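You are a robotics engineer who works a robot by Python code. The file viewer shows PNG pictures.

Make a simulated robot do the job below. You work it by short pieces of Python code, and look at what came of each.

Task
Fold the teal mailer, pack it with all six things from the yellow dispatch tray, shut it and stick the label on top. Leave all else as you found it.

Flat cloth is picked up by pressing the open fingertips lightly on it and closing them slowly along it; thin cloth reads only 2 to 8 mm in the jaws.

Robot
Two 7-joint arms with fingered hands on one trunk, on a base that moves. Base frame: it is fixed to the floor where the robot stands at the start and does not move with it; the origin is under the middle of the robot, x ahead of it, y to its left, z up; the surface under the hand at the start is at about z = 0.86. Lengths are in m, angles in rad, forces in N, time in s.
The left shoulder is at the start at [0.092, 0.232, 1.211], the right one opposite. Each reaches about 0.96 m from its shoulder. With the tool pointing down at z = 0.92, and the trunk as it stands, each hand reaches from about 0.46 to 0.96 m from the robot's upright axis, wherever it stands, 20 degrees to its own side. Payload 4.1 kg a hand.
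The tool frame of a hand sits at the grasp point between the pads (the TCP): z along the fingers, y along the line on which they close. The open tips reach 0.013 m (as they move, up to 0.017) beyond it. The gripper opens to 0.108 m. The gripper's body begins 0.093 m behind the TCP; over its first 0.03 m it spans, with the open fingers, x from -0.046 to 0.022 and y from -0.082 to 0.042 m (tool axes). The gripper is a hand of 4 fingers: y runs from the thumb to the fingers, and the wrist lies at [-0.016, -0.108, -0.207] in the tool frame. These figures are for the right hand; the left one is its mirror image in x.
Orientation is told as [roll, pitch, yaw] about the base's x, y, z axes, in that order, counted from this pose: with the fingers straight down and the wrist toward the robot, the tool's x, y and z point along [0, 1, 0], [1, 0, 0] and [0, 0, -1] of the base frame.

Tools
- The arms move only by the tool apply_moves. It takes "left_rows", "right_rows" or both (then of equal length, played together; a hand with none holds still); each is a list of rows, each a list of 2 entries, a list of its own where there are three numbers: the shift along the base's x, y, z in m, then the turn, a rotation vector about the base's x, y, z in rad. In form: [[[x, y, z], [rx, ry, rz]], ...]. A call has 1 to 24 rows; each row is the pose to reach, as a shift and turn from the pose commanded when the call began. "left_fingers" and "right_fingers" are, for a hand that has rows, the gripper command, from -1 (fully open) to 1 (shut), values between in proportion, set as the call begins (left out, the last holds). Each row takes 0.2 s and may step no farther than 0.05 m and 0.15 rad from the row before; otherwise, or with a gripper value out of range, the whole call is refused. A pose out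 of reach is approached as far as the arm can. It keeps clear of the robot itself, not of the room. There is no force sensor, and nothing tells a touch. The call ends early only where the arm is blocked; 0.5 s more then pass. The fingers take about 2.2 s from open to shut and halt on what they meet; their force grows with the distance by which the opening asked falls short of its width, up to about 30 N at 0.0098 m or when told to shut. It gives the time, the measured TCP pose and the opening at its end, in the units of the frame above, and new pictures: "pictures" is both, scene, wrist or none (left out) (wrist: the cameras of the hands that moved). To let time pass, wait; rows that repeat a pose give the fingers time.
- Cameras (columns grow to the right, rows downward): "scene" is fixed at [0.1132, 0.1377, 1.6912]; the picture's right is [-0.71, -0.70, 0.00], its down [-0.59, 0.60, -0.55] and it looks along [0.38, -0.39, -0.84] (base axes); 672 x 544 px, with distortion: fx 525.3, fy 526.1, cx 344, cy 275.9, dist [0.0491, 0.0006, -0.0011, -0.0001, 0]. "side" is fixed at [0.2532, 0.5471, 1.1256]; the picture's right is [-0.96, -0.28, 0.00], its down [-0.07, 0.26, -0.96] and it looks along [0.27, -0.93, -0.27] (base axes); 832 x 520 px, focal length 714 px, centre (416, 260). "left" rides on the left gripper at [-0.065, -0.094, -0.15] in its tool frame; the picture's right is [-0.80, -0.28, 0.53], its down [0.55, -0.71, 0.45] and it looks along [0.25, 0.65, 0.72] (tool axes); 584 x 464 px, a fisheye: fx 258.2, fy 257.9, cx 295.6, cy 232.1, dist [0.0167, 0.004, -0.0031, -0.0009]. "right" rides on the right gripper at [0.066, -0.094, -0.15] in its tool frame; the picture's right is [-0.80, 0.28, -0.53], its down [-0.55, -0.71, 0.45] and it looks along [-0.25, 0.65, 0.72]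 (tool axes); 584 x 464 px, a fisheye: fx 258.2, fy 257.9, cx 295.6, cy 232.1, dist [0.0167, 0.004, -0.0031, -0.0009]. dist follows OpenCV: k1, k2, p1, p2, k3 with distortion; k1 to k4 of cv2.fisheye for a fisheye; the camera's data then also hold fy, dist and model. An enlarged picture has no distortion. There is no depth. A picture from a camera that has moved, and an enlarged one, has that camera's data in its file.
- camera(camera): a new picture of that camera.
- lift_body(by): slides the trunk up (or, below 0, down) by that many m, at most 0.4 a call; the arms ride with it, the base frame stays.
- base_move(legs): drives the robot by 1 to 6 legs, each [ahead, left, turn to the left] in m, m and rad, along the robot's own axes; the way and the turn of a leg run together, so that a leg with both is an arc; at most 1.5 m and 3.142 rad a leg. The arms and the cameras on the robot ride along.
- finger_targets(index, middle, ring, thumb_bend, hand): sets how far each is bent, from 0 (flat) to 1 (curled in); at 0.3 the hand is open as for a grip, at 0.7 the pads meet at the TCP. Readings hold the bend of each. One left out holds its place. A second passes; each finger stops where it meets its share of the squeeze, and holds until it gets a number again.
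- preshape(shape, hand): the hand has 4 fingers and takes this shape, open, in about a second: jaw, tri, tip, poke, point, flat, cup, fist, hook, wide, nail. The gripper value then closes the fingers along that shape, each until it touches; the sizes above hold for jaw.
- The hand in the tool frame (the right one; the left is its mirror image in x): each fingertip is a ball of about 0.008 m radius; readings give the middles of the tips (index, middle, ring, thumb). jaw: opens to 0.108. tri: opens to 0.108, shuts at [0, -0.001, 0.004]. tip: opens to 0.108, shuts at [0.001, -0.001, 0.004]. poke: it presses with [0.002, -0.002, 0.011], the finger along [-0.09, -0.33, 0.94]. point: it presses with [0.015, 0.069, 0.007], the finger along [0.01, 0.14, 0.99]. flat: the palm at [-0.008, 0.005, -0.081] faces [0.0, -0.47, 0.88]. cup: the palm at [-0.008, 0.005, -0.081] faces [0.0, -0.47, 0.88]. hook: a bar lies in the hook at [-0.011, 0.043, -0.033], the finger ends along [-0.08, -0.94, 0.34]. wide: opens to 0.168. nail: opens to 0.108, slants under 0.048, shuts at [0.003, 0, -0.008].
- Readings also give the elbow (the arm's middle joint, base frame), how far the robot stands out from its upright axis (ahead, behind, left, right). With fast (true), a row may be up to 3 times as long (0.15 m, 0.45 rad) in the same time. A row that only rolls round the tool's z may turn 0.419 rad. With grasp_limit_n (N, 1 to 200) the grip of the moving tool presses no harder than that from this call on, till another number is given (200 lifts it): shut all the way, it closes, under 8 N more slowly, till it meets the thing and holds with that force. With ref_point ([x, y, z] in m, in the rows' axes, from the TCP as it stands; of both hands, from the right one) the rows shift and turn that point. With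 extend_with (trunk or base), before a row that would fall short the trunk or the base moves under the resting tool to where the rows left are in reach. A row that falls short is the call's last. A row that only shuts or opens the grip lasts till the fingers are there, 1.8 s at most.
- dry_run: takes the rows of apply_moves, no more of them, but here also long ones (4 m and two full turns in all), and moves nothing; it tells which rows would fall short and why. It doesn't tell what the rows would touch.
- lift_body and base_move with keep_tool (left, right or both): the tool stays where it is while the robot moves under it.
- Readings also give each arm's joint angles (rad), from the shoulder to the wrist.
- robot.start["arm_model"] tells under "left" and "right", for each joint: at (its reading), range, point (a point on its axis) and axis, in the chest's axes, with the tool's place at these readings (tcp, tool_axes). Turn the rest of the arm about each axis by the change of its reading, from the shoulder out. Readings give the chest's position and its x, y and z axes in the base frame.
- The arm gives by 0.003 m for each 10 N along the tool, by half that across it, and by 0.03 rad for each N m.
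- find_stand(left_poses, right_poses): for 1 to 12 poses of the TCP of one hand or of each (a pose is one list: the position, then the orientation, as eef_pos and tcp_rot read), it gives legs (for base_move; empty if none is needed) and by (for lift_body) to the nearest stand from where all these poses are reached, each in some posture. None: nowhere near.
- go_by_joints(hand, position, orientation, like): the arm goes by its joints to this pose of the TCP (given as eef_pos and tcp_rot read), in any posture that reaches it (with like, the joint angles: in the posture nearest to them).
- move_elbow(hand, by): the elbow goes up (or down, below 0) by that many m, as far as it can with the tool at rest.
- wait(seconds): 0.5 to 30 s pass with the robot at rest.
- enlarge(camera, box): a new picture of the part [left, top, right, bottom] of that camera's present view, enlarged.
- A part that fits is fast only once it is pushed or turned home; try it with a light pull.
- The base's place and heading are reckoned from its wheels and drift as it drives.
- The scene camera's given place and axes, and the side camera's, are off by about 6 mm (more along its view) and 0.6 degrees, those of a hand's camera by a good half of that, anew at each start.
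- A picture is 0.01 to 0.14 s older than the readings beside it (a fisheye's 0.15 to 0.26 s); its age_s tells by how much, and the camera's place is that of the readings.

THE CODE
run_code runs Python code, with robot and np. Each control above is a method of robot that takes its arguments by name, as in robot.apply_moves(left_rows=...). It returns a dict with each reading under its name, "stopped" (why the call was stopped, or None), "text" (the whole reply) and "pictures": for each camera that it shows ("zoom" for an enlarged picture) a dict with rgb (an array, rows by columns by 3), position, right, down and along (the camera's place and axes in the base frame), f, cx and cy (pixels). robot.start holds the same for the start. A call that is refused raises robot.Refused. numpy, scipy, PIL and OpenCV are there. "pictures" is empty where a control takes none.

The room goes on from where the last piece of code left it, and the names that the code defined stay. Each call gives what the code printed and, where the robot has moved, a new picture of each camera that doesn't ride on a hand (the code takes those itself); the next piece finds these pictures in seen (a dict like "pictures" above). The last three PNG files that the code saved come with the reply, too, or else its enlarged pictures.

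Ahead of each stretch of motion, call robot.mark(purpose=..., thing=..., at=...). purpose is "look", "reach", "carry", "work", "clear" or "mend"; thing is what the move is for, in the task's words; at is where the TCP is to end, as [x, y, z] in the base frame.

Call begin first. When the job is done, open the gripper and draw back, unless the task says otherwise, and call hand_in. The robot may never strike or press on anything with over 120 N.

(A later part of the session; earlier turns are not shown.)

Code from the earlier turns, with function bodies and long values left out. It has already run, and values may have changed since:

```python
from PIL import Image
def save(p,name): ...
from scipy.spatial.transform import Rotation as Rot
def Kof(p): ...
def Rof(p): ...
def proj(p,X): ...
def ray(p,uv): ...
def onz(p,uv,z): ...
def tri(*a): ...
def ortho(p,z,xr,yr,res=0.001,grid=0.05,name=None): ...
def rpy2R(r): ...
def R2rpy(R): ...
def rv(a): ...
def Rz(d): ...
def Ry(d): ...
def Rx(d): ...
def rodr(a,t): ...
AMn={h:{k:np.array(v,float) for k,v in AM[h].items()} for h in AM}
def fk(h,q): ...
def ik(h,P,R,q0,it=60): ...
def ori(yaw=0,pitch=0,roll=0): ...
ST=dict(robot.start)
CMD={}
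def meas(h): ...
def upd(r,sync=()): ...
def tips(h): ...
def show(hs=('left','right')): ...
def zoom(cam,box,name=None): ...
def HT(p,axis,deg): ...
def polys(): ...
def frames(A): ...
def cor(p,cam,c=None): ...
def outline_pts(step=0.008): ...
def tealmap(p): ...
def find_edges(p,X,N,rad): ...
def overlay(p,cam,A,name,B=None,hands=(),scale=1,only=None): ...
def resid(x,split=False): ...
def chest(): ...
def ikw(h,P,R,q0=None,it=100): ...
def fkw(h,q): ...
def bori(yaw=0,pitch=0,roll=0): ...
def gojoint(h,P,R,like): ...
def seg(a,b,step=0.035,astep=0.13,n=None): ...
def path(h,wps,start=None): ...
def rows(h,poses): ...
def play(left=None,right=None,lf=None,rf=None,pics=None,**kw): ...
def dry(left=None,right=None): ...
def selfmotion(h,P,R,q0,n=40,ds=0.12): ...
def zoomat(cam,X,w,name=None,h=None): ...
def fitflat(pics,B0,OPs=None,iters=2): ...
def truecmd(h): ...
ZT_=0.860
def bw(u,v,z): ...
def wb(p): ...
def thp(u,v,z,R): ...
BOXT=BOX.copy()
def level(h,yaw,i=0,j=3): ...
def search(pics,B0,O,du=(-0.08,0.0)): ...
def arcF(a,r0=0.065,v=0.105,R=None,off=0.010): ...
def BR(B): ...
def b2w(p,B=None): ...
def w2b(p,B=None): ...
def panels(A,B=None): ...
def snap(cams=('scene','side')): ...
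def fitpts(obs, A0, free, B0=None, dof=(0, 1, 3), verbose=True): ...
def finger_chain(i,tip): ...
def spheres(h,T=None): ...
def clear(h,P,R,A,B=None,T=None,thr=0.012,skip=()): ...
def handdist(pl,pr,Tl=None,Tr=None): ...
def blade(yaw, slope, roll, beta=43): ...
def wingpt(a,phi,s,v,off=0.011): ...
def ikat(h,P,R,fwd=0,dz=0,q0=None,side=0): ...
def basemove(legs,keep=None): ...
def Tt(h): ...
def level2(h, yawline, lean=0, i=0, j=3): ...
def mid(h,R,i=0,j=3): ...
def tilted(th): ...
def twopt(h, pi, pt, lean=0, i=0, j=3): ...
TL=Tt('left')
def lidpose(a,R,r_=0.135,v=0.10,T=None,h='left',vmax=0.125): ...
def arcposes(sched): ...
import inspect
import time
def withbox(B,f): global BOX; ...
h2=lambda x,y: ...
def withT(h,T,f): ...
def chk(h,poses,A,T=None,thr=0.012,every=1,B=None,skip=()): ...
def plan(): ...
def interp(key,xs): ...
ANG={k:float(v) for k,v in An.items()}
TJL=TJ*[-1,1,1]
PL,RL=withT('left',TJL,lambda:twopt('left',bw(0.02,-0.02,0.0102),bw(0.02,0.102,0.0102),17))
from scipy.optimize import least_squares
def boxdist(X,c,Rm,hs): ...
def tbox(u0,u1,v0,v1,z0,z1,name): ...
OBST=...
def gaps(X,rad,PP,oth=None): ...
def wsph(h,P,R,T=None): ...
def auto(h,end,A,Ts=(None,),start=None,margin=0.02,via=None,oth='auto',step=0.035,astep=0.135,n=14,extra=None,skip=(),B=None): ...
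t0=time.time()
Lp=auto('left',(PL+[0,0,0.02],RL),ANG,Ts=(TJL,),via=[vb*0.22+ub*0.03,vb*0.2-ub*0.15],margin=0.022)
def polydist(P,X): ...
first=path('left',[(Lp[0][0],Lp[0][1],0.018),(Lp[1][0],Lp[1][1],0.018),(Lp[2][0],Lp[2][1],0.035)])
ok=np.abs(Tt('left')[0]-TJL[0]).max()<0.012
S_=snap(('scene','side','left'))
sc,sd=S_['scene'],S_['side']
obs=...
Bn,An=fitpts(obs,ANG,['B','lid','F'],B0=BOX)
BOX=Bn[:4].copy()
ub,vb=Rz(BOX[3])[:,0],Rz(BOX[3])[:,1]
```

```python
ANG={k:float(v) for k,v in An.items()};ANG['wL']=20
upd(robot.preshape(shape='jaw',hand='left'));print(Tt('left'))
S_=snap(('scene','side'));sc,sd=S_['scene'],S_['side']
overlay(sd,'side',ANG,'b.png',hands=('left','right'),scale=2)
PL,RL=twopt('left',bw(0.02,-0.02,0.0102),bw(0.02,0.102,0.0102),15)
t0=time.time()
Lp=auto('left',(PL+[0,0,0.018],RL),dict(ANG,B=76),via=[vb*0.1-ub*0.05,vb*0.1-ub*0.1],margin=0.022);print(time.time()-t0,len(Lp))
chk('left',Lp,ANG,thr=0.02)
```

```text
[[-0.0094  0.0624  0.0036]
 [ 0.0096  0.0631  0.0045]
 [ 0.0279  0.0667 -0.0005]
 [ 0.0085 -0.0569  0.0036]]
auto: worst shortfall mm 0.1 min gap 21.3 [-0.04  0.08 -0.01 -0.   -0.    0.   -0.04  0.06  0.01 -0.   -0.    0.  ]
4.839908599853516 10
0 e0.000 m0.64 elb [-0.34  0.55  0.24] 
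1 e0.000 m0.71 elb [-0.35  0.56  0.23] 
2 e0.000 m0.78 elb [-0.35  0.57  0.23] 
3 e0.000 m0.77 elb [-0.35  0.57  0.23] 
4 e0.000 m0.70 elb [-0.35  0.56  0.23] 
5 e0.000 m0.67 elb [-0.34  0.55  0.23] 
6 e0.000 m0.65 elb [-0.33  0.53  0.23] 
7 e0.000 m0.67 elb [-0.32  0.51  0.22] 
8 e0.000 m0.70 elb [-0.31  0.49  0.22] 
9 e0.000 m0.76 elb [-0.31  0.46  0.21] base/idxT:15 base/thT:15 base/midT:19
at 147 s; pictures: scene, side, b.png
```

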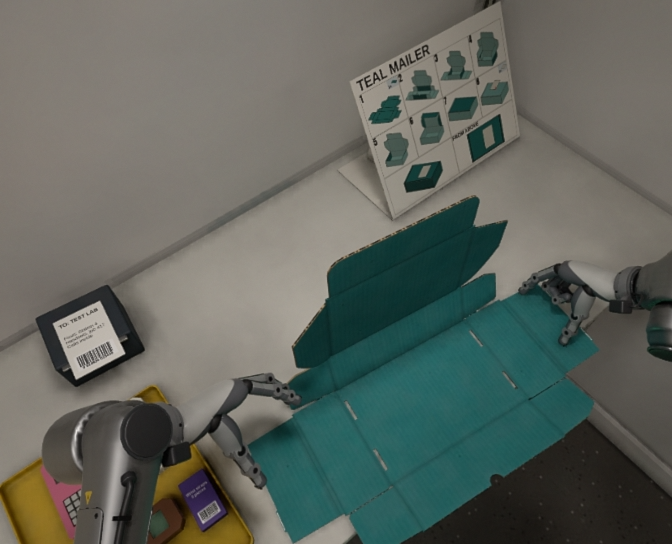

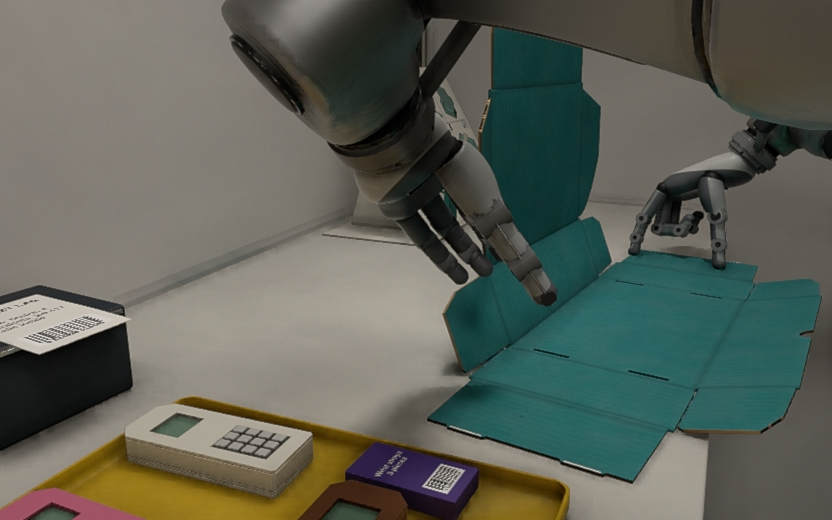

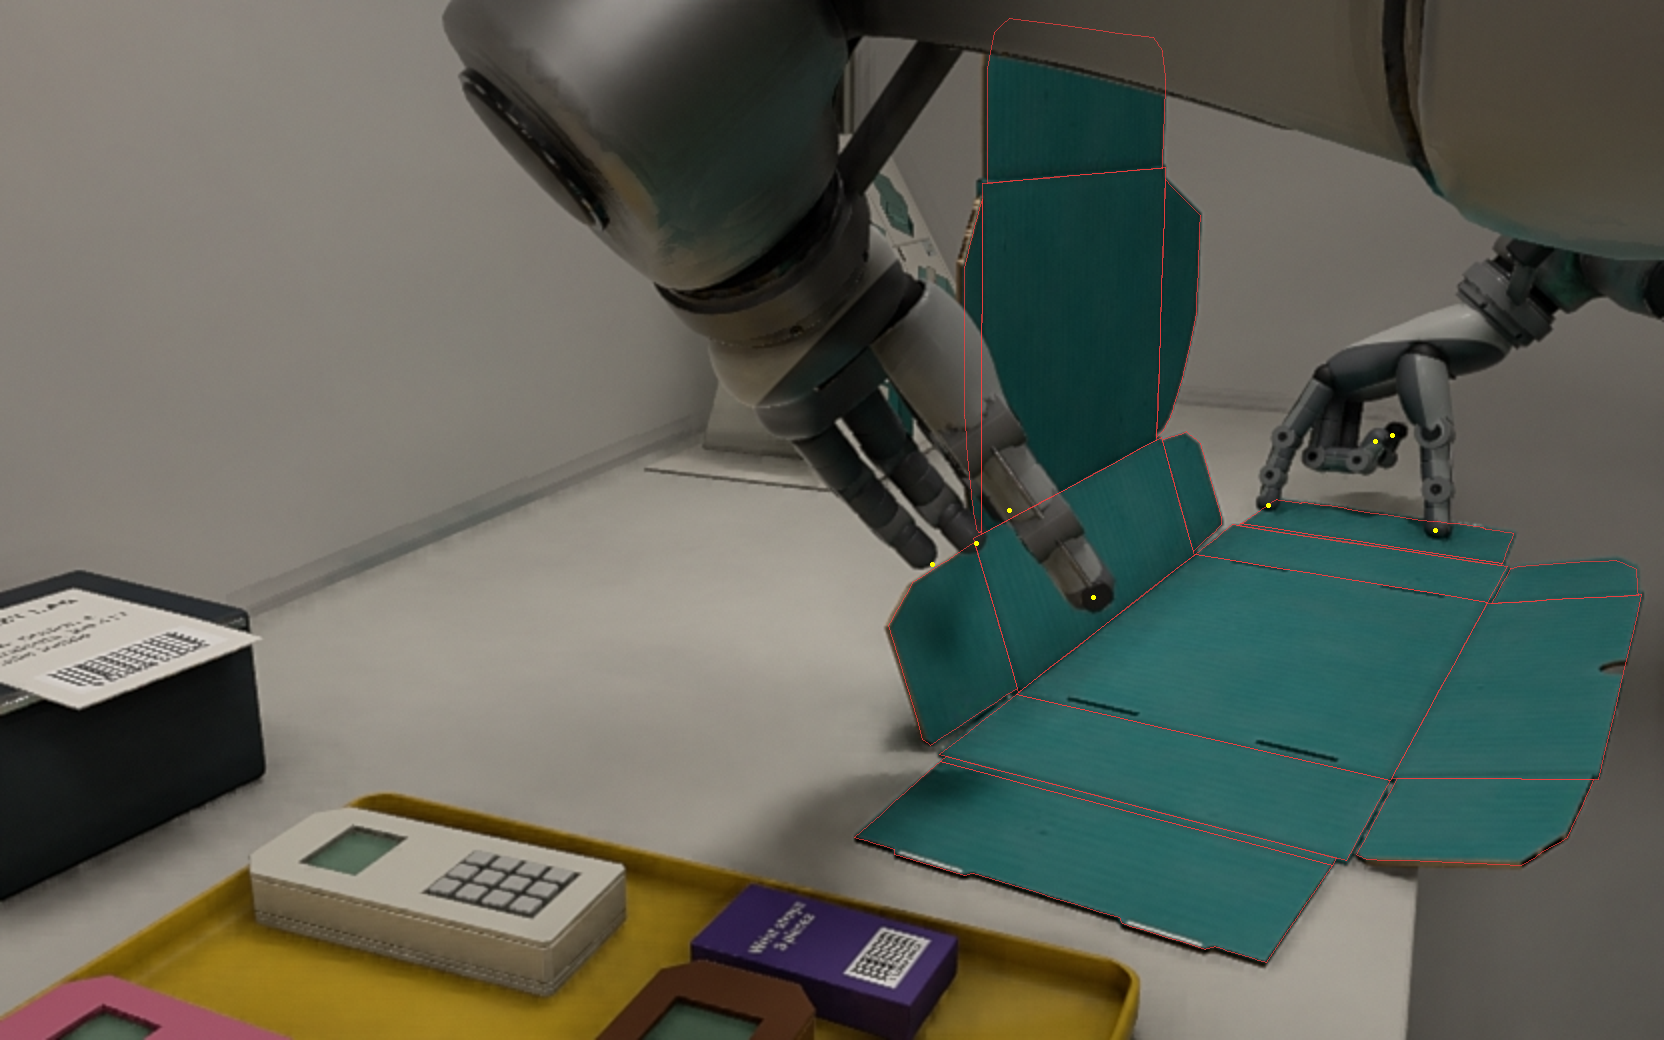

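```python
PL,RL=withT('left',TJL,lambda:twopt('left',bw(0.02,-0.02,0.0102),bw(0.02,0.102,0.0102),17))
Lp=auto('left',(PL+[0,0,0.014],RL),dict(ANG,B=76),via=[vb*0.08-ub*0.04,vb*0.06-ub*0.04],margin=0.022)
Lp+=path('left',[(PL+[0,0,-0.0055],RL,0.007)],start=Lp[-1])
robot.mark(purpose='reach',thing='teal mailer',at=[float(a) for a in PL])
play(left=Lp);show();print(wb(tips('left')).round(3))
```

```text
auto: worst shortfall mm 0.1 min gap 16.6 [-0.07  0.07 -0.02 -0.01 -0.01  0.   -0.04  0.02  0.01 -0.   -0.    0.  ]
left pos [0.2553, -0.1496, 0.8718] rot [ 17.3  -2.8 -99.3] open 0.107 jaw [0.3, 0.3, 0.3, 0.27] q [1.131, 0.527, -1.211, 1.761, 1.114, -0.84, -0.281] elbow [0.1122, 0.3013, 1.0677]
   err mm [ 1.7 -2.9  3.9] deg [ 0.2 -0.6 -0.3]
right pos [0.1726, -0.4335, 0.8734] rot [ 21.9   2.6 -26.7] open 0.096 fingers [0.35, 0.93, 0.95, 0.33] q [0.119, 0.867, -0.108, 2.143, 0.681, -1.319, 1.051] elbow [-0.2716, -0.5295, 0.9394]
   err mm [ 0.3 -0.5  5.7] deg [ 0.3  0.9 -0.3]
[[ 0.022 -0.023  0.009]
 [ 0.041 -0.022  0.015]
 [ 0.056 -0.02   0.023]
 [ 0.023  0.101  0.01 ]]
at 150 s; pictures: scene, side
```

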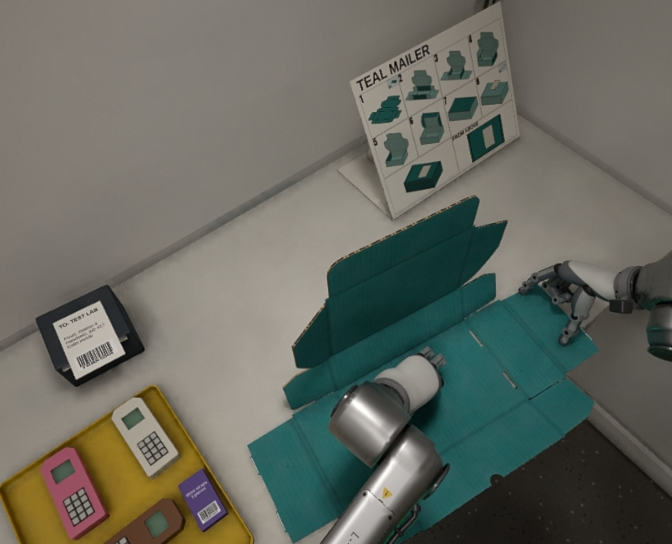

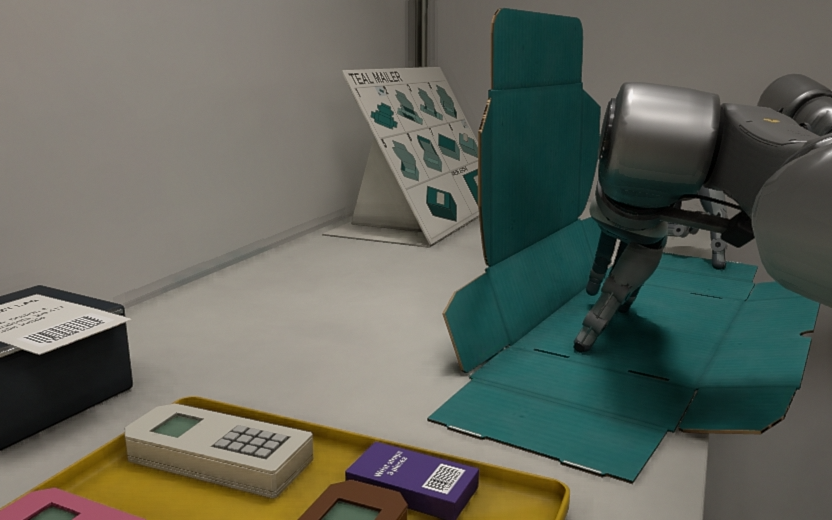

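```python
TP=np.array([[0.0119,0.1005,-0.0225],[-0.0098,-0.0037,-0.051],[-0.027,-0.0078,-0.0595],[-0.007,-0.061,0.002]])
def ppt(panel,x,y,A,off=0.0105,B=None):
    # point off the OUTER face of a panel, flat coordinates (x,y)
    T=frames(A)[panel];p=T[:3,:3]@np.array([x,y,-off])+T[:3,3];return b2w(p*np.array([.994,.994,.994]),B)
def tippose(X,R,T,i=0): return X-R@T[i],R
def evalseq(h,seq,T,thr=0.012,every=1,oth=True):
    q=None;o='left' if h=='right' else 'right'
    for i,(lab,(P,R),A) in enumerate(seq):
        q,e,m,pts=ikat(h,P,R,q0=q)
        if i%every==0 or i==len(seq)-1:
            hd=handdist(*((meas('left'),(P,R),None,T) if h=='right' else ((P,R),meas('right'),T,None)))
            print(lab,wb(P+R@T[0]).round(3),'e%.3f m%.2f'%(e,m),'elb',w2b(pts[3],BOXT).round(2),clear(h,P,R,A,T=T,thr=thr),hd if hd[2]<0.03 else '')
    return q
print(wb(ppt('F',-0.143,-0.085,{'F':0})))
keyF=np.array([(10,35,24,0,0.058),(30,35,27,0,0.060),(60,35,35,0,0.062),(90,35,45,0,0.063),(120,35,55,0,0.064),(147,35,62,0,0.064)])
def Fseq(xs,T):
    out=[]
    for a,y,s_,ro,r_ in interp(keyF,xs):
        A=dict(ANG,F=a);out.append((round(a),tippose(ppt('F',-0.085-r_,-0.09,A),blade(y,s_,ro),T),A))
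    return out
evalseq('right',Fseq([10,30,60,90,120,147],TP),TP)
```

```text
[-0.1421 -0.0845 -0.0056]
10 [-0.143 -0.089  0.005] e0.000 m0.14 elb [-0.69 -0.48  0.17] F/idx3:-7 F/idx2:-7 F/idxT:2 
30 [-0.141 -0.089  0.026] e0.000 m0.05 elb [-0.63 -0.5   0.23] F/idx3:-6 F/idx2:-6 F/idxT:2 
60 [-0.124 -0.089  0.053] e0.082 m0.00 elb [-0.58 -0.5   0.31] F/idx3:1 F/idx2:1 F/idxT:2 
90 [-0.095 -0.089  0.067] e0.145 m0.00 elb [-0.56 -0.49  0.35] F/idxT:2 F/idx3:6 F/idx2:8 
120 [-0.062 -0.089  0.065] e0.083 m0.00 elb [-0.52 -0.48  0.33] F/idxT:2 F/idx3:9 
147 [-0.037 -0.089  0.048] e0.000 m0.01 elb [-0.48 -0.47  0.32] F/idxT:2 F/idx3:11
at 150 s; pictures: none, as the robot has not moved
```

```python
def scan(h,X,T,yaws,slopes,roll=0,fwd=0,side=0,dz=0):
    for s_ in slopes:
        row=[]
        for y in yaws:
            P,R=tippose(X,blade(y,s_,roll),T);q,e,m,pts=ikat(h,P,R,fwd=fwd,side=side,dz=dz)
            row.append('%3d:%s v%.2f'%(y,('%.2f'%m if e<0.003 else 'X%.2f'%e),w2b(pts[3],BOXT)[1]))
        print('  slope',s_,' | '.join(row))
for a in(12,60,100,147):
    print('F',a);scan('right',ppt('F',-0.147,-0.08,{'F':a}),TP,(45,60,75),{12:(12,24),60:(20,35),100:(30,45),147:(45,60)}[a])
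for nm,X,ys,ss in(('eF0',bw(-0.115,-0.19,0.03),(45,65,85),(50,62)),('eF150',bw(-0.045,-0.085,0.03),(70,85,100),(50,62)),('eB0',bw(0.11,-0.19,0.03),(70,90),(50,62)),('eB150',bw(0.045,-0.085,0.03),(45,70),(50,62)),('o0',bw(-0.06,-0.275,-0.012),(30,50,70),(15,28)),('o90',bw(-0.02,-0.145,0.14),(60,90),(20,40)),('i',bw(0,-0.115,0.03),(70,90),(70,100))):
    print(nm);scan('right',X,TP,ys,ss)
```

```text
F 12
  slope 12  45:0.30 v-0.42 |  60:0.31 v-0.47 |  75:0.46 v-0.49
  slope 24  45:0.18 v-0.48 |  60:0.20 v-0.49 |  75:0.23 v-0.47
F 60
  slope 20  45:0.16 v-0.49 |  60:0.18 v-0.50 |  75:0.24 v-0.45
  slope 35  45:X0.03 v-0.50 |  60:0.00 v-0.50 |  75:0.13 v-0.49
F 100
  slope 30  45:0.06 v-0.50 |  60:0.08 v-0.49 |  75:0.26 v-0.47
  slope 45  45:X0.08 v-0.50 |  60:0.03 v-0.49 |  75:0.18 v-0.48
F 147
  slope 45  45:0.05 v-0.48 |  60:0.17 v-0.48 |  75:0.34 v-0.47
  slope 60  45:0.06 v-0.47 |  60:0.18 v-0.47 |  75:0.31 v-0.46
eF0
  slope 50  45:X0.01 v-0.51 |  65:0.15 v-0.51 |  85:0.35 v-0.50
  slope 62  45:X0.03 v-0.51 |  65:0.11 v-0.50 |  85:0.26 v-0.50
eF150
  slope 50  70:0.27 v-0.48 |  85:0.44 v-0.46 | 100:0.62 v-0.44
  slope 62  70:0.26 v-0.47 |  85:0.39 v-0.45 | 100:0.53 v-0.44
eB0
  slope 50  70:0.82 v-0.44 |  90:0.60 v-0.40
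  slope 62  70:0.79 v-0.44 |  90:0.65 v-0.40
eB150
  slope 50  45:0.31 v-0.46 |  70:0.57 v-0.45
  slope 62  45:0.35 v-0.45 |  70:0.57 v-0.44
o0
  slope 15  30:0.45 v-0.44 |  50:0.62 v-0.51 |  70:0.63 v-0.40
  slope 28  30:0.31 v-0.47 |  50:0.45 v-0.43 |  70:0.75 v-0.44
o90
  slope 20  60:0.29 v-0.47 |  90:0.59 v-0.43
  slope 40  60:0.24 v-0.50 |  90:0.67 v-0.47
i
  slope 70  70:0.43 v-0.45 |  90:0.59 v-0.43
  slope 100  70:0.51 v-0.34 |  90:0.53 v-0.34
at 150 s; pictures: none, as the robot has not moved
```

```python
def bfk(h,Q):
    m=AMn[h];n=len(Q);R=np.tile(np.eye(3),(n,1,1));t=np.zeros((n,3));pts=[];axs=[]
    for i in range(7):
        p=m['point'][i];a=m['axis'][i]/np.linalg.norm(m['axis'][i]);pts.append(R@p+t);axs.append(R@a)
        K=np.array([[0,-a[2],a[1]],[a[2],0,-a[0]],[-a[1],a[0],0]]);th=(Q[:,i]-m['at'][i])[:,None,None]
        Ri=np.eye(3)+np.sin(th)*K+(1-np.cos(th))*(K@K);t=t+np.einsum('nij,nj->ni',R,p-Ri@p);R=R@Ri
    return R@m['tcp']+t,R@m['tool_axes'].T,np.stack(pts,1),np.stack(axs,1)
def bik(h,P,R,q0=None,it=45,shift=(0,0,0)):
    c,A=chest();c=c+A[:,0]*shift[0]+A[:,1]*shift[1]+[0,0,shift[2]];P=(P-c)@A;R=A.T@R
    lo,hi=AMn[h]['range'].T;mid_=(lo+hi)/2;Q=np.tile(np.array(ST[h+'_joint angles'] if q0 is None else q0,float),(len(P),1))
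    for k in range(it+1):
        p,Rc,pts,ax=bfk(h,Q);e=np.c_[P-p,0.3*Rot.from_matrix(R@Rc.transpose(0,2,1)).as_rotvec()]
        if k==it:break
        J=np.concatenate([np.cross(ax,p[:,None]-pts),0.3*ax],2).transpose(0,2,1);Jt=J.transpose(0,2,1)
        Ji=Jt@np.linalg.inv(J@Jt+1e-4*np.eye(6));s=(Q-mid_)/((hi-lo)/2);z=-0.3*s**5*(k<it-8)
        dq=np.einsum('nij,nj->ni',Ji,e-np.einsum('nij,nj->ni',J,z))+z
        dq*=np.minimum(1,0.3/np.maximum(np.abs(dq).max(1),1e-9))[:,None];Q=np.clip(Q+dq,lo,hi)
    return Q,np.linalg.norm(e,axis=1),np.minimum(Q-lo,hi-Q).min(1),pts@A.T+c
FN=('idx','mid','ring','th')
def orisearch(h,keys,T,yaws,slopes,rolls,fi=0,margin=0.014,R0=None,wsm=1.0,shift=(0,0,0),oth='auto',verbose=True,pref=None,B=None):
    # keys: (label,tip position,angles,panels the finger may touch)
    G3=np.array([(y,s,r) for y in yaws for s in slopes for r in rolls],float);Rs=np.array([blade(*g) for g in G3]);S,N=spheres(h,T);N=np.array(N)
    if isinstance(oth,str): o='left' if h=='right' else 'right';oth=wsph(o,*meas(o))
    dt=np.linalg.norm(S[:,:3]-T[fi],axis=1);own=np.array([n.startswith(FN[fi]) for n in N]);cand=[]
    for lab,X,A,touch in keys:
        P=X-Rs@T[fi];W=np.einsum('nij,sj->nsi',Rs,S[:,:3])+P[:,None];pn=panels(A,B)
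        g=gaps(W.reshape(-1,3),np.tile(S[:,3],len(Rs)),list(pn.values()),oth).reshape(-1,len(Rs),len(S))
        need=np.tile(np.where(own,np.minimum(margin,0.002+0.15*dt),margin),(g.shape[0],1))
        for k in touch: need[list(pn).index(k)]=np.where(own,np.minimum(margin,-0.001+0.10*dt),margin)
        need[-1]=np.maximum(need[-1],0.02)
        c=(np.maximum(need[:,None]-g,0).max(2)**2).sum(0)/0.004**2
        if pref: c=c+pref(lab,G3)
        idx=np.argsort(c)[:260];Q,e,m,pts=bik(h,P[idx],Rs[idx],shift=shift)
        # forearm against the panels and the room
        fa=pts[:,3][:,None]*np.linspace(0,1,5)[None,:,None]+pts[:,5][:,None]*np.linspace(1,0,5)[None,:,None]
        gf=gaps(fa.reshape(-1,3),0.055,list(pn.values()),oth).min(0).reshape(len(idx),5).min(1)
        cc=c[idx]+(e>0.003)*50+(np.maximum(0.28-m,0)/0.1)**2+(np.maximum(0.025-gf,0)/0.01)**2
        cand.append((idx,cc,c[idx],m,e,gf))
    qs=Rot.from_matrix(Rs).as_quat();ang=lambda a,b:2*np.arccos(np.clip(np.abs(a@b.T),0,1))
    D=cand[0][1]+(0 if R0 is None else wsm*0.5*ang(qs[cand[0][0]],Rot.from_matrix(R0).as_quat()[None])[:,0]**2);bp=[]
    for k in range(1,len(keys)):
        M=D[:,None]+wsm*8*ang(qs[cand[k-1][0]],qs[cand[k][0]])**2;bp.append(M.argmin(0));D=M.min(0)+cand[k][1]
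    j=D.argmin();js=[j]
    for b in bp[::-1]: j=b[j];js.append(j)
    out=[]
    for (lab,X,A,touch),cd,j in zip(keys,cand,js[::-1]):
        i=cd[0][j];R=Rs[i];out.append((X-R@T[fi],R,G3[i]))
        if verbose: print(lab,wb(X).round(3),G3[i],'c%.1f m%.2f e%.3f fa%.3f'%(cd[2][j],cd[3][j],cd[4][j],cd[5][j]),clear(h,X-R@T[fi],R,A,T=T,thr=0.012,B=B))
    return out
keys=[]
for a in(12,40,75,110,147):
    A=dict(ANG,F=a);keys.append(('F%d'%a,ppt('F',-0.085-0.062,-0.085,A),A,['F']))
A=dict(ANG,F=80);keys.append(('F80',ppt('F',-0.085-0.062,-0.085,A),A,['F']))
for a,f in((0,80),(45,88),(90,85),(125,78),(155,72)):
    A=dict(ANG,F=f,eFR=a);keys.append(('eF%d'%a,ppt('eFR',-0.085-0.028,-0.131-0.062,A),A,['eFR']))
for a,f in((-4,70),(45,88),(90,85),(125,80),(155,74)):
    A=dict(ANG,F=72,eFR=80,B=f,eBR=a);keys.append(('eB%d'%a,ppt('eBR',0.085+0.028,-0.131-0.064,A),A,['eBR']))
t0=time.time();sol=orisearch('right',keys,TP,range(35,126,10),range(10,81,10),range(-60,101,20),R0=CMD['right'][1]);print(time.time()-t0)
```

```text
F12 [-0.147 -0.084  0.007] [105.  60. -20.] c3.2 m0.26 e0.000 fa0.118 F/idx3:-7 F/idx2:0 F/idxT:2
F40 [-0.138 -0.084  0.036] [125.  70.   0.] c1.8 m0.31 e0.000 fa0.117 F/idx3:-5 F/idx2:-4 F/idxT:2
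F75 [-0.111 -0.084  0.062] [105.  70. -20.] c0.1 m0.30 e0.000 fa0.126 F/idx3:0 F/idx2:0 F/idxT:2
F110 [-0.073 -0.084  0.066] [105.  70. -20.] c0.0 m0.43 e0.000 fa0.093 F/idxT:2 F/idx3:7 F/idx2:11
F147 [-0.038 -0.084  0.047] [105.  70. -20.] c0.0 m0.56 e0.000 fa0.060 F/idxT:2 F/idx3:11
F80 [-0.105 -0.084  0.064] [105.  70. -20.] c0.0 m0.31 e0.000 fa0.121 F/idx3:2 F/idx2:2 F/idxT:2
eF0 [-0.1   -0.192  0.03 ] [ 85.  70. -40.] c0.2 m0.28 e0.000 fa0.092 eFR/idx2:1 eFR/idxT:2 eFR/idx3:3
eF45 [-0.049 -0.181  0.034] [ 85.  70. -40.] c0.0 m0.44 e0.000 fa0.109 eFR/idxT:2 eFR/idx3:4 eFR/idx2:4
eF90 [-0.026 -0.141  0.038] [ 95.  70. -20.] c0.0 m0.56 e0.000 fa0.085 eFR/idx3:1 eFR/idx2:1 eFR/idxT:2
eF125 [-0.035 -0.103  0.044] [105.  70.   0.] c0.0 m0.56 e0.000 fa0.074 eFR/idxT:2 eFR/idx2:3 eFR/idx3:3
eF155 [-0.059 -0.079  0.042] [115.  70.  20.] c0.0 m0.51 e0.000 fa0.074 eFR/idxT:2 eFR/idx3:6 eFR/idx2:9
eB-4 [ 0.108 -0.193  0.026] [125.  60.  40.] c0.3 m0.30 e0.000 fa0.076 eBR/idx2:1 eBR/idx3:1 eBR/idxT:2
eB45 [ 0.048 -0.183  0.034] [105.  60.  20.] c0.0 m0.56 e0.000 fa0.114 eBR/idxT:2 eBR/idx3:4 eBR/idx2:5
eB90 [ 0.024 -0.141  0.038] [95. 60. 20.] c0.0 m0.67 e0.000 fa0.073 eBR/idxT:2 eBR/idx3:4 eBR/idx2:4
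eB125 [ 0.032 -0.102  0.042] [75. 60.  0.] c0.0 m0.58 e0.000 fa0.059 eBR/idxT:2 eBR/idx3:5 eBR/idx2:6
eB155 [ 0.057 -0.077  0.042] [ 55.  60. -20.] c0.0 m0.49 e0.000 fa0.069 eBR/idxT:2 eBR/idx3:7 eBR/idx2:10
14.347222328186035
at 150 s; pictures: none, as the robot has not moved
```

```python
src=inspect.getsource(orisearch).replace("c=(np.maximum(need[:,None]-g,0).max(2)**2).sum(0)/0.004**2","c=(np.maximum(need[:,None]-g,0).max(2)**2).sum(0)/0.004**2+(np.maximum(-0.002-g,0).max(2)**2).sum(0)/0.0008**2")
exec(src);ORISRC=src
keysF=[]
for a,r_ in((13,0.066),(30,0.066),(55,0.066),(85,0.064),(115,0.063),(147,0.062)):
    A=dict(ANG,F=a);keysF.append(('F%d'%a,ppt('F',-0.085-r_,-0.085,A),A,['F']))
sol=orisearch('right',keysF+keys[5:7],TP,range(35,116,10),range(0,71,10),range(-60,101,20),R0=CMD['right'][1])
```

```text
F13 [-0.151 -0.084  0.009] [ 35.   0. -20.] c0.0 m0.39 e0.000 fa0.169 F/idx3:1 F/idx2:1 F/idxT:2
F30 [-0.147 -0.084  0.029] [ 35.   0. -20.] c0.0 m0.35 e0.000 fa0.172 F/idxT:2 F/idx3:3 F/idx2:5
F55 [-0.131 -0.084  0.053] [ 35.   0. -40.] c0.0 m0.31 e0.000 fa0.172 F/idxT:2 F/idx3:8
F85 [-0.1   -0.084  0.067] [ 35.   0. -40.] c0.0 m0.31 e0.000 fa0.171 F/idxT:2 F/idx3:11
F115 [-0.067 -0.084  0.066] [ 35.  10. -60.] c0.0 m0.23 e0.000 fa0.112 F/idxT:2
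F147 [-0.038 -0.084  0.047] [ 45.  20. -60.] c0.0 m0.28 e0.000 fa0.092 F/idxT:2 F/idx3:11
F80 [-0.105 -0.084  0.064] [ 35.   0. -60.] c0.0 m0.31 e0.000 fa0.171 F/idxT:2 F/idx3:11
eF0 [-0.1   -0.192  0.03 ] [ 35.   0. -60.] c0.0 m0.48 e0.000 fa0.192 eFR/idxT:2 eFR/idx3:11
at 150 s; pictures: none, as the robot has not moved
```

```python
keysF=[]
for a,r_,v in((13,0.066,-0.08),(32,0.066,-0.08),(55,0.066,-0.08),(85,0.064,-0.085),(115,0.063,-0.085),(147,0.062,-0.085),(115,0.063,-0.095),(82,0.060,-0.11)):
    A=dict(ANG,F=a);keysF.append(('F%d'%a,ppt('F',-0.085-r_,v,A),A,['F']))
keysE=[]
for a,f in((0,80),(45,88),(90,85),(125,78),(155,72)):
    A=dict(ANG,F=f,eFR=a);keysE.append(('eF%d'%a,ppt('eFR',-0.085-0.028,-0.131-0.062,A),A,['eFR']))
sol=orisearch('right',keysF+keysE,TP,range(40,116,10),range(0,71,10),range(-40,21,10),R0=CMD['right'][1],pref=lambda l,G:(G[:,2]/60)**2*0.5)
```

```text
F13 [-0.151 -0.08   0.009] [ 40.   0. -20.] c0.1 m0.40 e0.000 fa0.158 F/idx3:0 F/idx2:0 F/idxT:2
F32 [-0.146 -0.08   0.031] [ 40.   0. -20.] c0.1 m0.35 e0.000 fa0.161 F/idxT:2 F/idx3:4 F/idx2:5
F55 [-0.131 -0.08   0.053] [ 40.   0. -20.] c0.1 m0.31 e0.000 fa0.161 F/idxT:2 F/idx3:7 F/idx2:11
F85 [-0.1   -0.084  0.067] [ 40.   0. -20.] c0.1 m0.32 e0.000 fa0.161 F/idxT:2 F/idx3:10
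F115 [-0.067 -0.084  0.066] [ 40.  10. -30.] c0.2 m0.26 e0.000 fa0.134 F/idxT:2 F/idx3:12
F147 [-0.038 -0.084  0.047] [ 60.  40. -30.] c0.5 m0.21 e0.000 fa0.094 F/idxT:2 F/idx3:12 iR/thT:11
F115 [-0.067 -0.094  0.066] [ 80.  50. -20.] c0.1 m0.31 e0.000 fa0.100 F/idxT:2 F/idx3:8
F82 [-0.103 -0.109  0.062] [ 90.  50. -20.] c0.1 m0.32 e0.000 fa0.096 F/idx3:1 F/idx2:1 F/idxT:2 eFR/idx2:8 eFR/idx3:9
eF0 [-0.1   -0.192  0.03 ] [ 80.  50. -30.] c0.1 m0.35 e0.000 fa0.078 eFR/idxT:2 eFR/idx2:2 eFR/idx3:3
eF45 [-0.049 -0.181  0.034] [ 90.  50. -20.] c0.1 m0.60 e0.000 fa0.100 eFR/idxT:2 eFR/idx3:5 eFR/idx2:7
eF90 [-0.026 -0.141  0.038] [ 90.  50. -20.] c0.1 m0.63 e0.000 fa0.116 eFR/idxT:2 eFR/idx3:6 eFR/idx2:8
eF125 [-0.035 -0.103  0.044] [ 90.  50. -20.] c0.1 m0.55 e0.000 fa0.104 eFR/idxT:2 eFR/idx3:6 eFR/idx2:8
eF155 [-0.059 -0.079  0.042] [ 90.  50. -20.] c0.1 m0.45 e0.000 fa0.109 eFR/idxT:2 eFR/idx3:6 eFR/idx2:8
at 150 s; pictures: none, as the robot has not moved
```

```python
def lerpA(A,B_,t): return {k:A.get(k,0)*(1-t)+B_.get(k,0)*t for k in set(A)|set(B_)}
def dense(keys,oris,T,fi=0,step=0.018,astep=0.11):
    # keys: (panel,x,y,off,angles) ; oris: (yaw,slope,roll) or matrices
    Rm=[o if np.shape(o)==(3,3) else blade(*o) for o in oris];out=[]
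    pos=lambda k,A:ppt(k[0],k[1],k[2],A,k[3]) if isinstance(k[0],str) else np.array(k[0])
    for i in range(len(keys)):
        k1=keys[i]
        if i==0: X=pos(k1,k1[-1]);out.append(((X-Rm[0]@T[fi],Rm[0]),k1[-1]));continue
        k0=keys[i-1];w=Rot.from_matrix(Rm[i]@Rm[i-1].T).as_rotvec();X0,X1=pos(k0,k0[-1]),pos(k1,k1[-1])
        n=max(1,int(np.ceil(max(np.linalg.norm(X1-X0)/step,np.linalg.norm(w)/astep))))
        for j in range(1,n+1):
            t=j/n;A=lerpA(k0[-1],k1[-1],t);R=rv(w*t)@Rm[i-1]
            if isinstance(k0[0],str) and isinstance(k1[0],str) and k0[0]==k1[0]: X=ppt(k0[0],k0[1]*(1-t)+k1[1]*t,k0[2]*(1-t)+k1[2]*t,A,k0[3]*(1-t)+k1[3]*t)
            else: X=X0*(1-t)+X1*t
            out.append(((X-R@T[fi],R),A))
    return out
def evald(h,D,T,thr=0.01,every=1): return evalseq(h,[(i,p,A) for i,(p,A) in enumerate(D)],T,thr=thr,every=every)
o_=0.0105
def kF(a,r_,v,off=o_): return ('F',-0.085-r_,v,off,dict(ANG,F=a))
KF=[(bw(-0.178,-0.10,0.006),dict(ANG)),kF(13,0.066,-0.08,0.012),kF(32,0.066,-0.08),kF(55,0.066,-0.08),kF(85,0.064,-0.085),kF(115,0.063,-0.085),kF(147,0.062,-0.085)]
OF=[(42,0,-15),(42,0,-15),(42,0,-15),(45,4,-15),(55,20,-20),(70,42,-20),(78,54,-20)]
D=dense(KF,OF,TP);evald('right',D,TP)
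```

```text
0 [-0.178 -0.1    0.006] e0.000 m0.41 elb [-0.85 -0.33  0.06]  
1 [-0.165 -0.09   0.007] e0.000 m0.45 elb [-0.84 -0.32  0.04] F/idxT:9 F/idx3:10 
2 [-0.151 -0.08   0.008] e0.000 m0.47 elb [-0.83 -0.31  0.03] F/idx3:1 F/idx2:1 F/idxT:4 
3 [-0.149 -0.08   0.02 ] e0.000 m0.46 elb [-0.82 -0.32  0.03] F/idx3:3 F/idx2:3 F/idxT:3 
4 [-0.146 -0.08   0.031] e0.000 m0.44 elb [-0.82 -0.32  0.03] F/idxT:2 F/idx3:3 F/idx2:4 
5 [-0.139 -0.08   0.042] e0.000 m0.41 elb [-0.8  -0.36  0.05] F/idxT:2 F/idx3:4 F/idx2:6 
6 [-0.131 -0.08   0.053] e0.000 m0.39 elb [-0.78 -0.39  0.07] F/idxT:2 F/idx3:6 F/idx2:8 
7 [-0.124 -0.081  0.058] e0.000 m0.37 elb [-0.74 -0.44  0.11] F/idxT:2 F/idx3:6 F/idx2:9 
8 [-0.116 -0.082  0.062] e0.000 m0.36 elb [-0.7  -0.47  0.16] F/idxT:2 F/idx3:6 F/idx2:9 eFR/ring1:7 eFR/ring2:7 
9 [-0.109 -0.083  0.065] e0.000 m0.35 elb [-0.67 -0.49  0.2 ] F/idxT:2 F/idx3:7 eFR/ring1:1 eFR/ring2:1 
10 [-0.1   -0.084  0.067] e0.000 m0.36 elb [-0.64 -0.5   0.24] F/idxT:2 F/idx3:7 eFR/ring1:-4 eFR/ring2:-4 eFR/ring3:7 
11 [-0.094 -0.084  0.068] e0.000 m0.37 elb [-0.6  -0.5   0.28] F/idxT:2 F/idx3:7 eFR/ring1:-8 eFR/ring2:-8 eFR/ring3:1 
12 [-0.087 -0.084  0.069] e0.000 m0.38 elb [-0.58 -0.5   0.32] F/idxT:2 F/idx3:8 eFR/ring2:-6 eFR/ring1:-4 eFR/ring3:-4 
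13 [-0.08  -0.084  0.069] e0.000 m0.43 elb [-0.55 -0.49  0.35] F/idxT:2 F/idx3:8 eFR/ring3:0 eFR/ring2:0 eFR/mid2:0 iR/thT:7 
14 [-0.074 -0.084  0.068] e0.000 m0.49 elb [-0.53 -0.49  0.36] F/idxT:2 F/idx3:8 eFR/mid2:0 eFR/mid3:0 eFR/mid1:1 
15 [-0.067 -0.084  0.066] e0.000 m0.56 elb [-0.52 -0.48  0.36] F/idxT:2 F/idx3:9 eFR/mid3:2 eFR/mid2:2 eFR/mid1:5 
16 [-0.057 -0.084  0.061] e0.000 m0.62 elb [-0.5  -0.48  0.35] F/idxT:2 F/idx3:10 eFR/mid3:9 eFR/mid2:9 
17 [-0.047 -0.084  0.055] e0.000 m0.69 elb [-0.48 -0.47  0.35] F/idxT:2 
18 [-0.038 -0.084  0.047] e0.000 m0.76 elb [-0.46 -0.46  0.34] F/idxT:2
at 150 s; pictures: none, as the robot has not moved
```

```python
OF=[(42,0,-15),(42,0,-15),(42,0,-15),(40,2,-15),(40,8,-22),(48,26,-28),(66,50,-24)]
D=dense(KF,OF,TP);evald('right',D,TP,thr=0.012)
Pc,Rc=CMD['right'];lift=path('right',[(Pc+[0,0,0.035]-ub*0.02-vb*0.005,None,0.02)])
app=auto('right',D[0][0],ANG,Ts=(TP,),start=lift[-1],via=[-ub*0.1+[0,0,0.05],-ub*0.05+[0,0,0.02]],margin=0.02)
chk('right',app,ANG,T=TP,thr=0.018,every=2)
dry(right=lift+app+[p for p,_ in D[1:]])
```

```text
0 [-0.178 -0.1    0.006] e0.000 m0.41 elb [-0.85 -0.33  0.06]  
1 [-0.165 -0.09   0.007] e0.000 m0.45 elb [-0.84 -0.32  0.04] F/idxT:9 F/idx3:10 
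2 [-0.151 -0.08   0.008] e0.000 m0.47 elb [-0.83 -0.31  0.03] F/idx3:1 F/idx2:1 F/idxT:4 
3 [-0.149 -0.08   0.02 ] e0.000 m0.46 elb [-0.82 -0.32  0.03] F/idx3:3 F/idx2:3 F/idxT:3 
4 [-0.146 -0.08   0.031] e0.000 m0.44 elb [-0.82 -0.32  0.03] F/idxT:2 F/idx3:3 F/idx2:4 
5 [-0.139 -0.08   0.042] e0.000 m0.41 elb [-0.81 -0.34  0.04] F/idxT:2 F/idx3:5 F/idx2:7 
6 [-0.131 -0.08   0.053] e0.000 m0.38 elb [-0.8  -0.36  0.05] F/idxT:2 F/idx3:6 F/idx2:10 
7 [-0.116 -0.082  0.062] e0.000 m0.34 elb [-0.76 -0.41  0.09] F/idxT:2 F/idx3:8 
8 [-0.1   -0.084  0.067] e0.000 m0.32 elb [-0.71 -0.46  0.14] F/idxT:2 F/idx3:10 
9 [-0.092 -0.084  0.069] e0.000 m0.30 elb [-0.66 -0.49  0.2 ] F/idxT:2 F/idx3:10 
10 [-0.084 -0.084  0.069] e0.000 m0.28 elb [-0.63 -0.5   0.24] F/idxT:2 F/idx3:10 eFR/ring1:10 eFR/ring2:10 
11 [-0.076 -0.084  0.068] e0.000 m0.28 elb [-0.6  -0.5   0.28] F/idxT:2 F/idx3:10 eFR/ring1:9 eFR/ring2:9 
12 [-0.067 -0.084  0.066] e0.000 m0.27 elb [-0.57 -0.5   0.32] F/idxT:2 F/idx3:11 eFR/ring1:9 eFR/ring2:9 iR/thT:8 
13 [-0.061 -0.084  0.064] e0.000 m0.26 elb [-0.55 -0.49  0.35] F/idxT:2 F/idx3:11 eFR/ring1:11 eFR/ring2:11 iR/thT:4 
14 [-0.055 -0.084  0.06 ] e0.000 m0.22 elb [-0.53 -0.49  0.37] F/idxT:2 F/idx3:11 iR/thT:12 
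15 [-0.049 -0.084  0.057] e0.000 m0.17 elb [-0.53 -0.49  0.36] F/idxT:2 F/idx3:11 
16 [-0.043 -0.084  0.052] e0.000 m0.19 elb [-0.52 -0.48  0.34] F/idxT:2 F/idx3:12 
17 [-0.038 -0.084  0.047] e0.000 m0.25 elb [-0.5  -0.48  0.32] F/idxT:2 F/idx3:12 
auto: worst shortfall mm 0.4 min gap 19.6 [-0.02  0.    0.03  0.   -0.    0.   -0.15  0.03  0.02 -0.   -0.02  0.01]
0 e0.000 m0.20 elb [-0.62 -0.48  0.18] 
2 e0.000 m0.14 elb [-0.65 -0.5   0.26] 
4 e0.000 m0.15 elb [-0.72 -0.49  0.23] 
6 e0.000 m0.21 elb [-0.82 -0.44  0.15] 
8 e0.000 m0.33 elb [-0.89 -0.31  0.07] 
10 e0.000 m0.50 elb [-0.86 -0.27  0.03] 
every row is in reach
right fingertips at the last pose, as now bent (base frame): [[0.156, -0.301, 0.886], [0.137, -0.35, 0.95], [0.149, -0.358, 0.963], [0.126, -0.406, 0.902]]
at 150 s; pictures: scene, side
```

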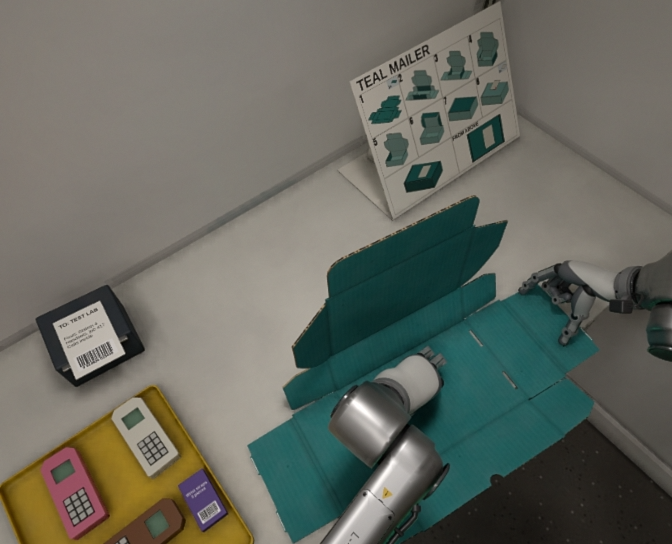

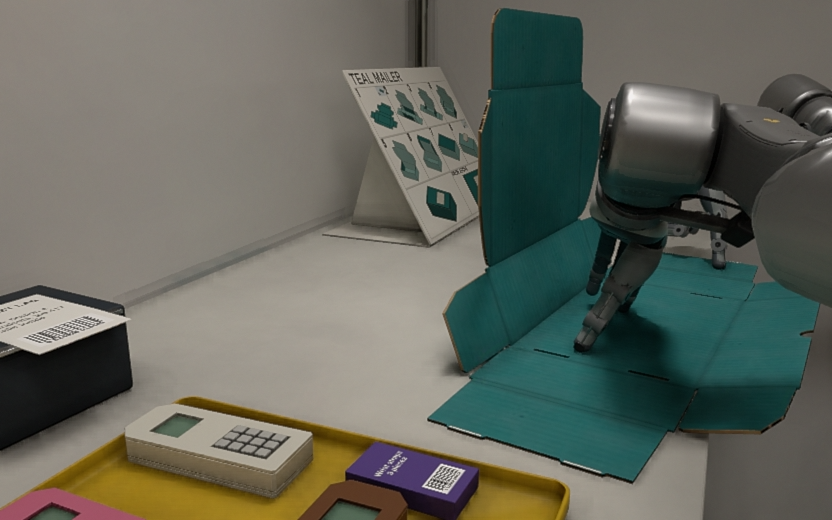

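```python
robot.mark(purpose='reach',thing='teal mailer',at=[float(a) for a in D[2][0][0]])
play(right=lift)
upd(robot.finger_targets(index=0.03,thumb_bend=0.9,hand='right'));print(ST['right_bend'],Tt('right'))
S_=snap(('side','right'));print(Tt('right'))
TP=Tt('right');D=dense(KF,OF,TP);evald('right',D,TP,thr=0.012)
zoom('side',[600,90,832,290],'z1.png');Image.fromarray(S_['right']['rgb']).save('c.png')
```

```text
[0.06, 0.93, 0.95, 0.94] [[ 0.0122  0.0966 -0.017 ]
 [-0.0106 -0.0038 -0.0494]
 [-0.027  -0.0078 -0.0595]
 [ 0.0093  0.0273 -0.0182]]
[[ 0.0122  0.0966 -0.017 ]
 [-0.0106 -0.0038 -0.0494]
 [-0.027  -0.0078 -0.0595]
 [ 0.0093  0.0273 -0.0182]]
0 [-0.178 -0.1    0.006] e0.000 m0.39 elb [-0.85 -0.33  0.06]  
1 [-0.165 -0.09   0.007] e0.000 m0.43 elb [-0.84 -0.32  0.04] F/idxT:9 F/idx3:10 
2 [-0.151 -0.08   0.008] e0.000 m0.46 elb [-0.83 -0.32  0.03] F/idx3:1 F/idx2:1 F/idxT:4 
3 [-0.149 -0.08   0.02 ] e0.000 m0.44 elb [-0.83 -0.32  0.03] F/idx3:3 F/idxT:3 F/idx2:3 
4 [-0.146 -0.08   0.031] e0.000 m0.42 elb [-0.82 -0.32  0.03] F/idxT:2 F/idx3:4 F/idx2:5 
5 [-0.139 -0.08   0.042] e0.000 m0.39 elb [-0.81 -0.34  0.04] F/idxT:2 F/idx3:5 F/idx2:8 
6 [-0.131 -0.08   0.053] e0.000 m0.36 elb [-0.8  -0.37  0.05] F/idxT:2 F/idx3:7 F/idx2:10 
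7 [-0.116 -0.082  0.062] e0.000 m0.32 elb [-0.75 -0.42  0.1 ] F/idxT:2 F/idx3:8 
8 [-0.1   -0.084  0.067] e0.000 m0.30 elb [-0.7  -0.47  0.15] F/idxT:2 F/idx3:10 
9 [-0.092 -0.084  0.069] e0.000 m0.28 elb [-0.66 -0.49  0.21] F/idxT:2 F/idx3:10 
10 [-0.084 -0.084  0.069] e0.000 m0.26 elb [-0.62 -0.5   0.25] F/idxT:2 F/idx3:10 
11 [-0.076 -0.084  0.068] e0.000 m0.25 elb [-0.59 -0.5   0.29] F/idxT:2 F/idx3:10 eFR/ring1:12 eFR/ring2:12 
12 [-0.067 -0.084  0.066] e0.000 m0.25 elb [-0.57 -0.5   0.32] F/idxT:2 F/idx3:11 
13 [-0.061 -0.084  0.064] e0.000 m0.24 elb [-0.55 -0.49  0.35] F/idxT:2 F/idx3:11 
14 [-0.055 -0.084  0.06 ] e0.000 m0.20 elb [-0.53 -0.49  0.37] F/idxT:2 F/idx3:11 eFR/thT:11 
15 [-0.049 -0.084  0.057] e0.000 m0.15 elb [-0.53 -0.49  0.36] F/idxT:2 F/idx3:11 eFR/thT:11 
16 [-0.043 -0.084  0.052] e0.000 m0.18 elb [-0.52 -0.48  0.34] F/idxT:2 F/idx3:11 eFR/thT:11 
17 [-0.038 -0.084  0.047] e0.000 m0.24 elb [-0.5  -0.48  0.32] F/idxT:2 F/idx3:12
at 152 s; pictures: scene, side, z1.png, c.png
```

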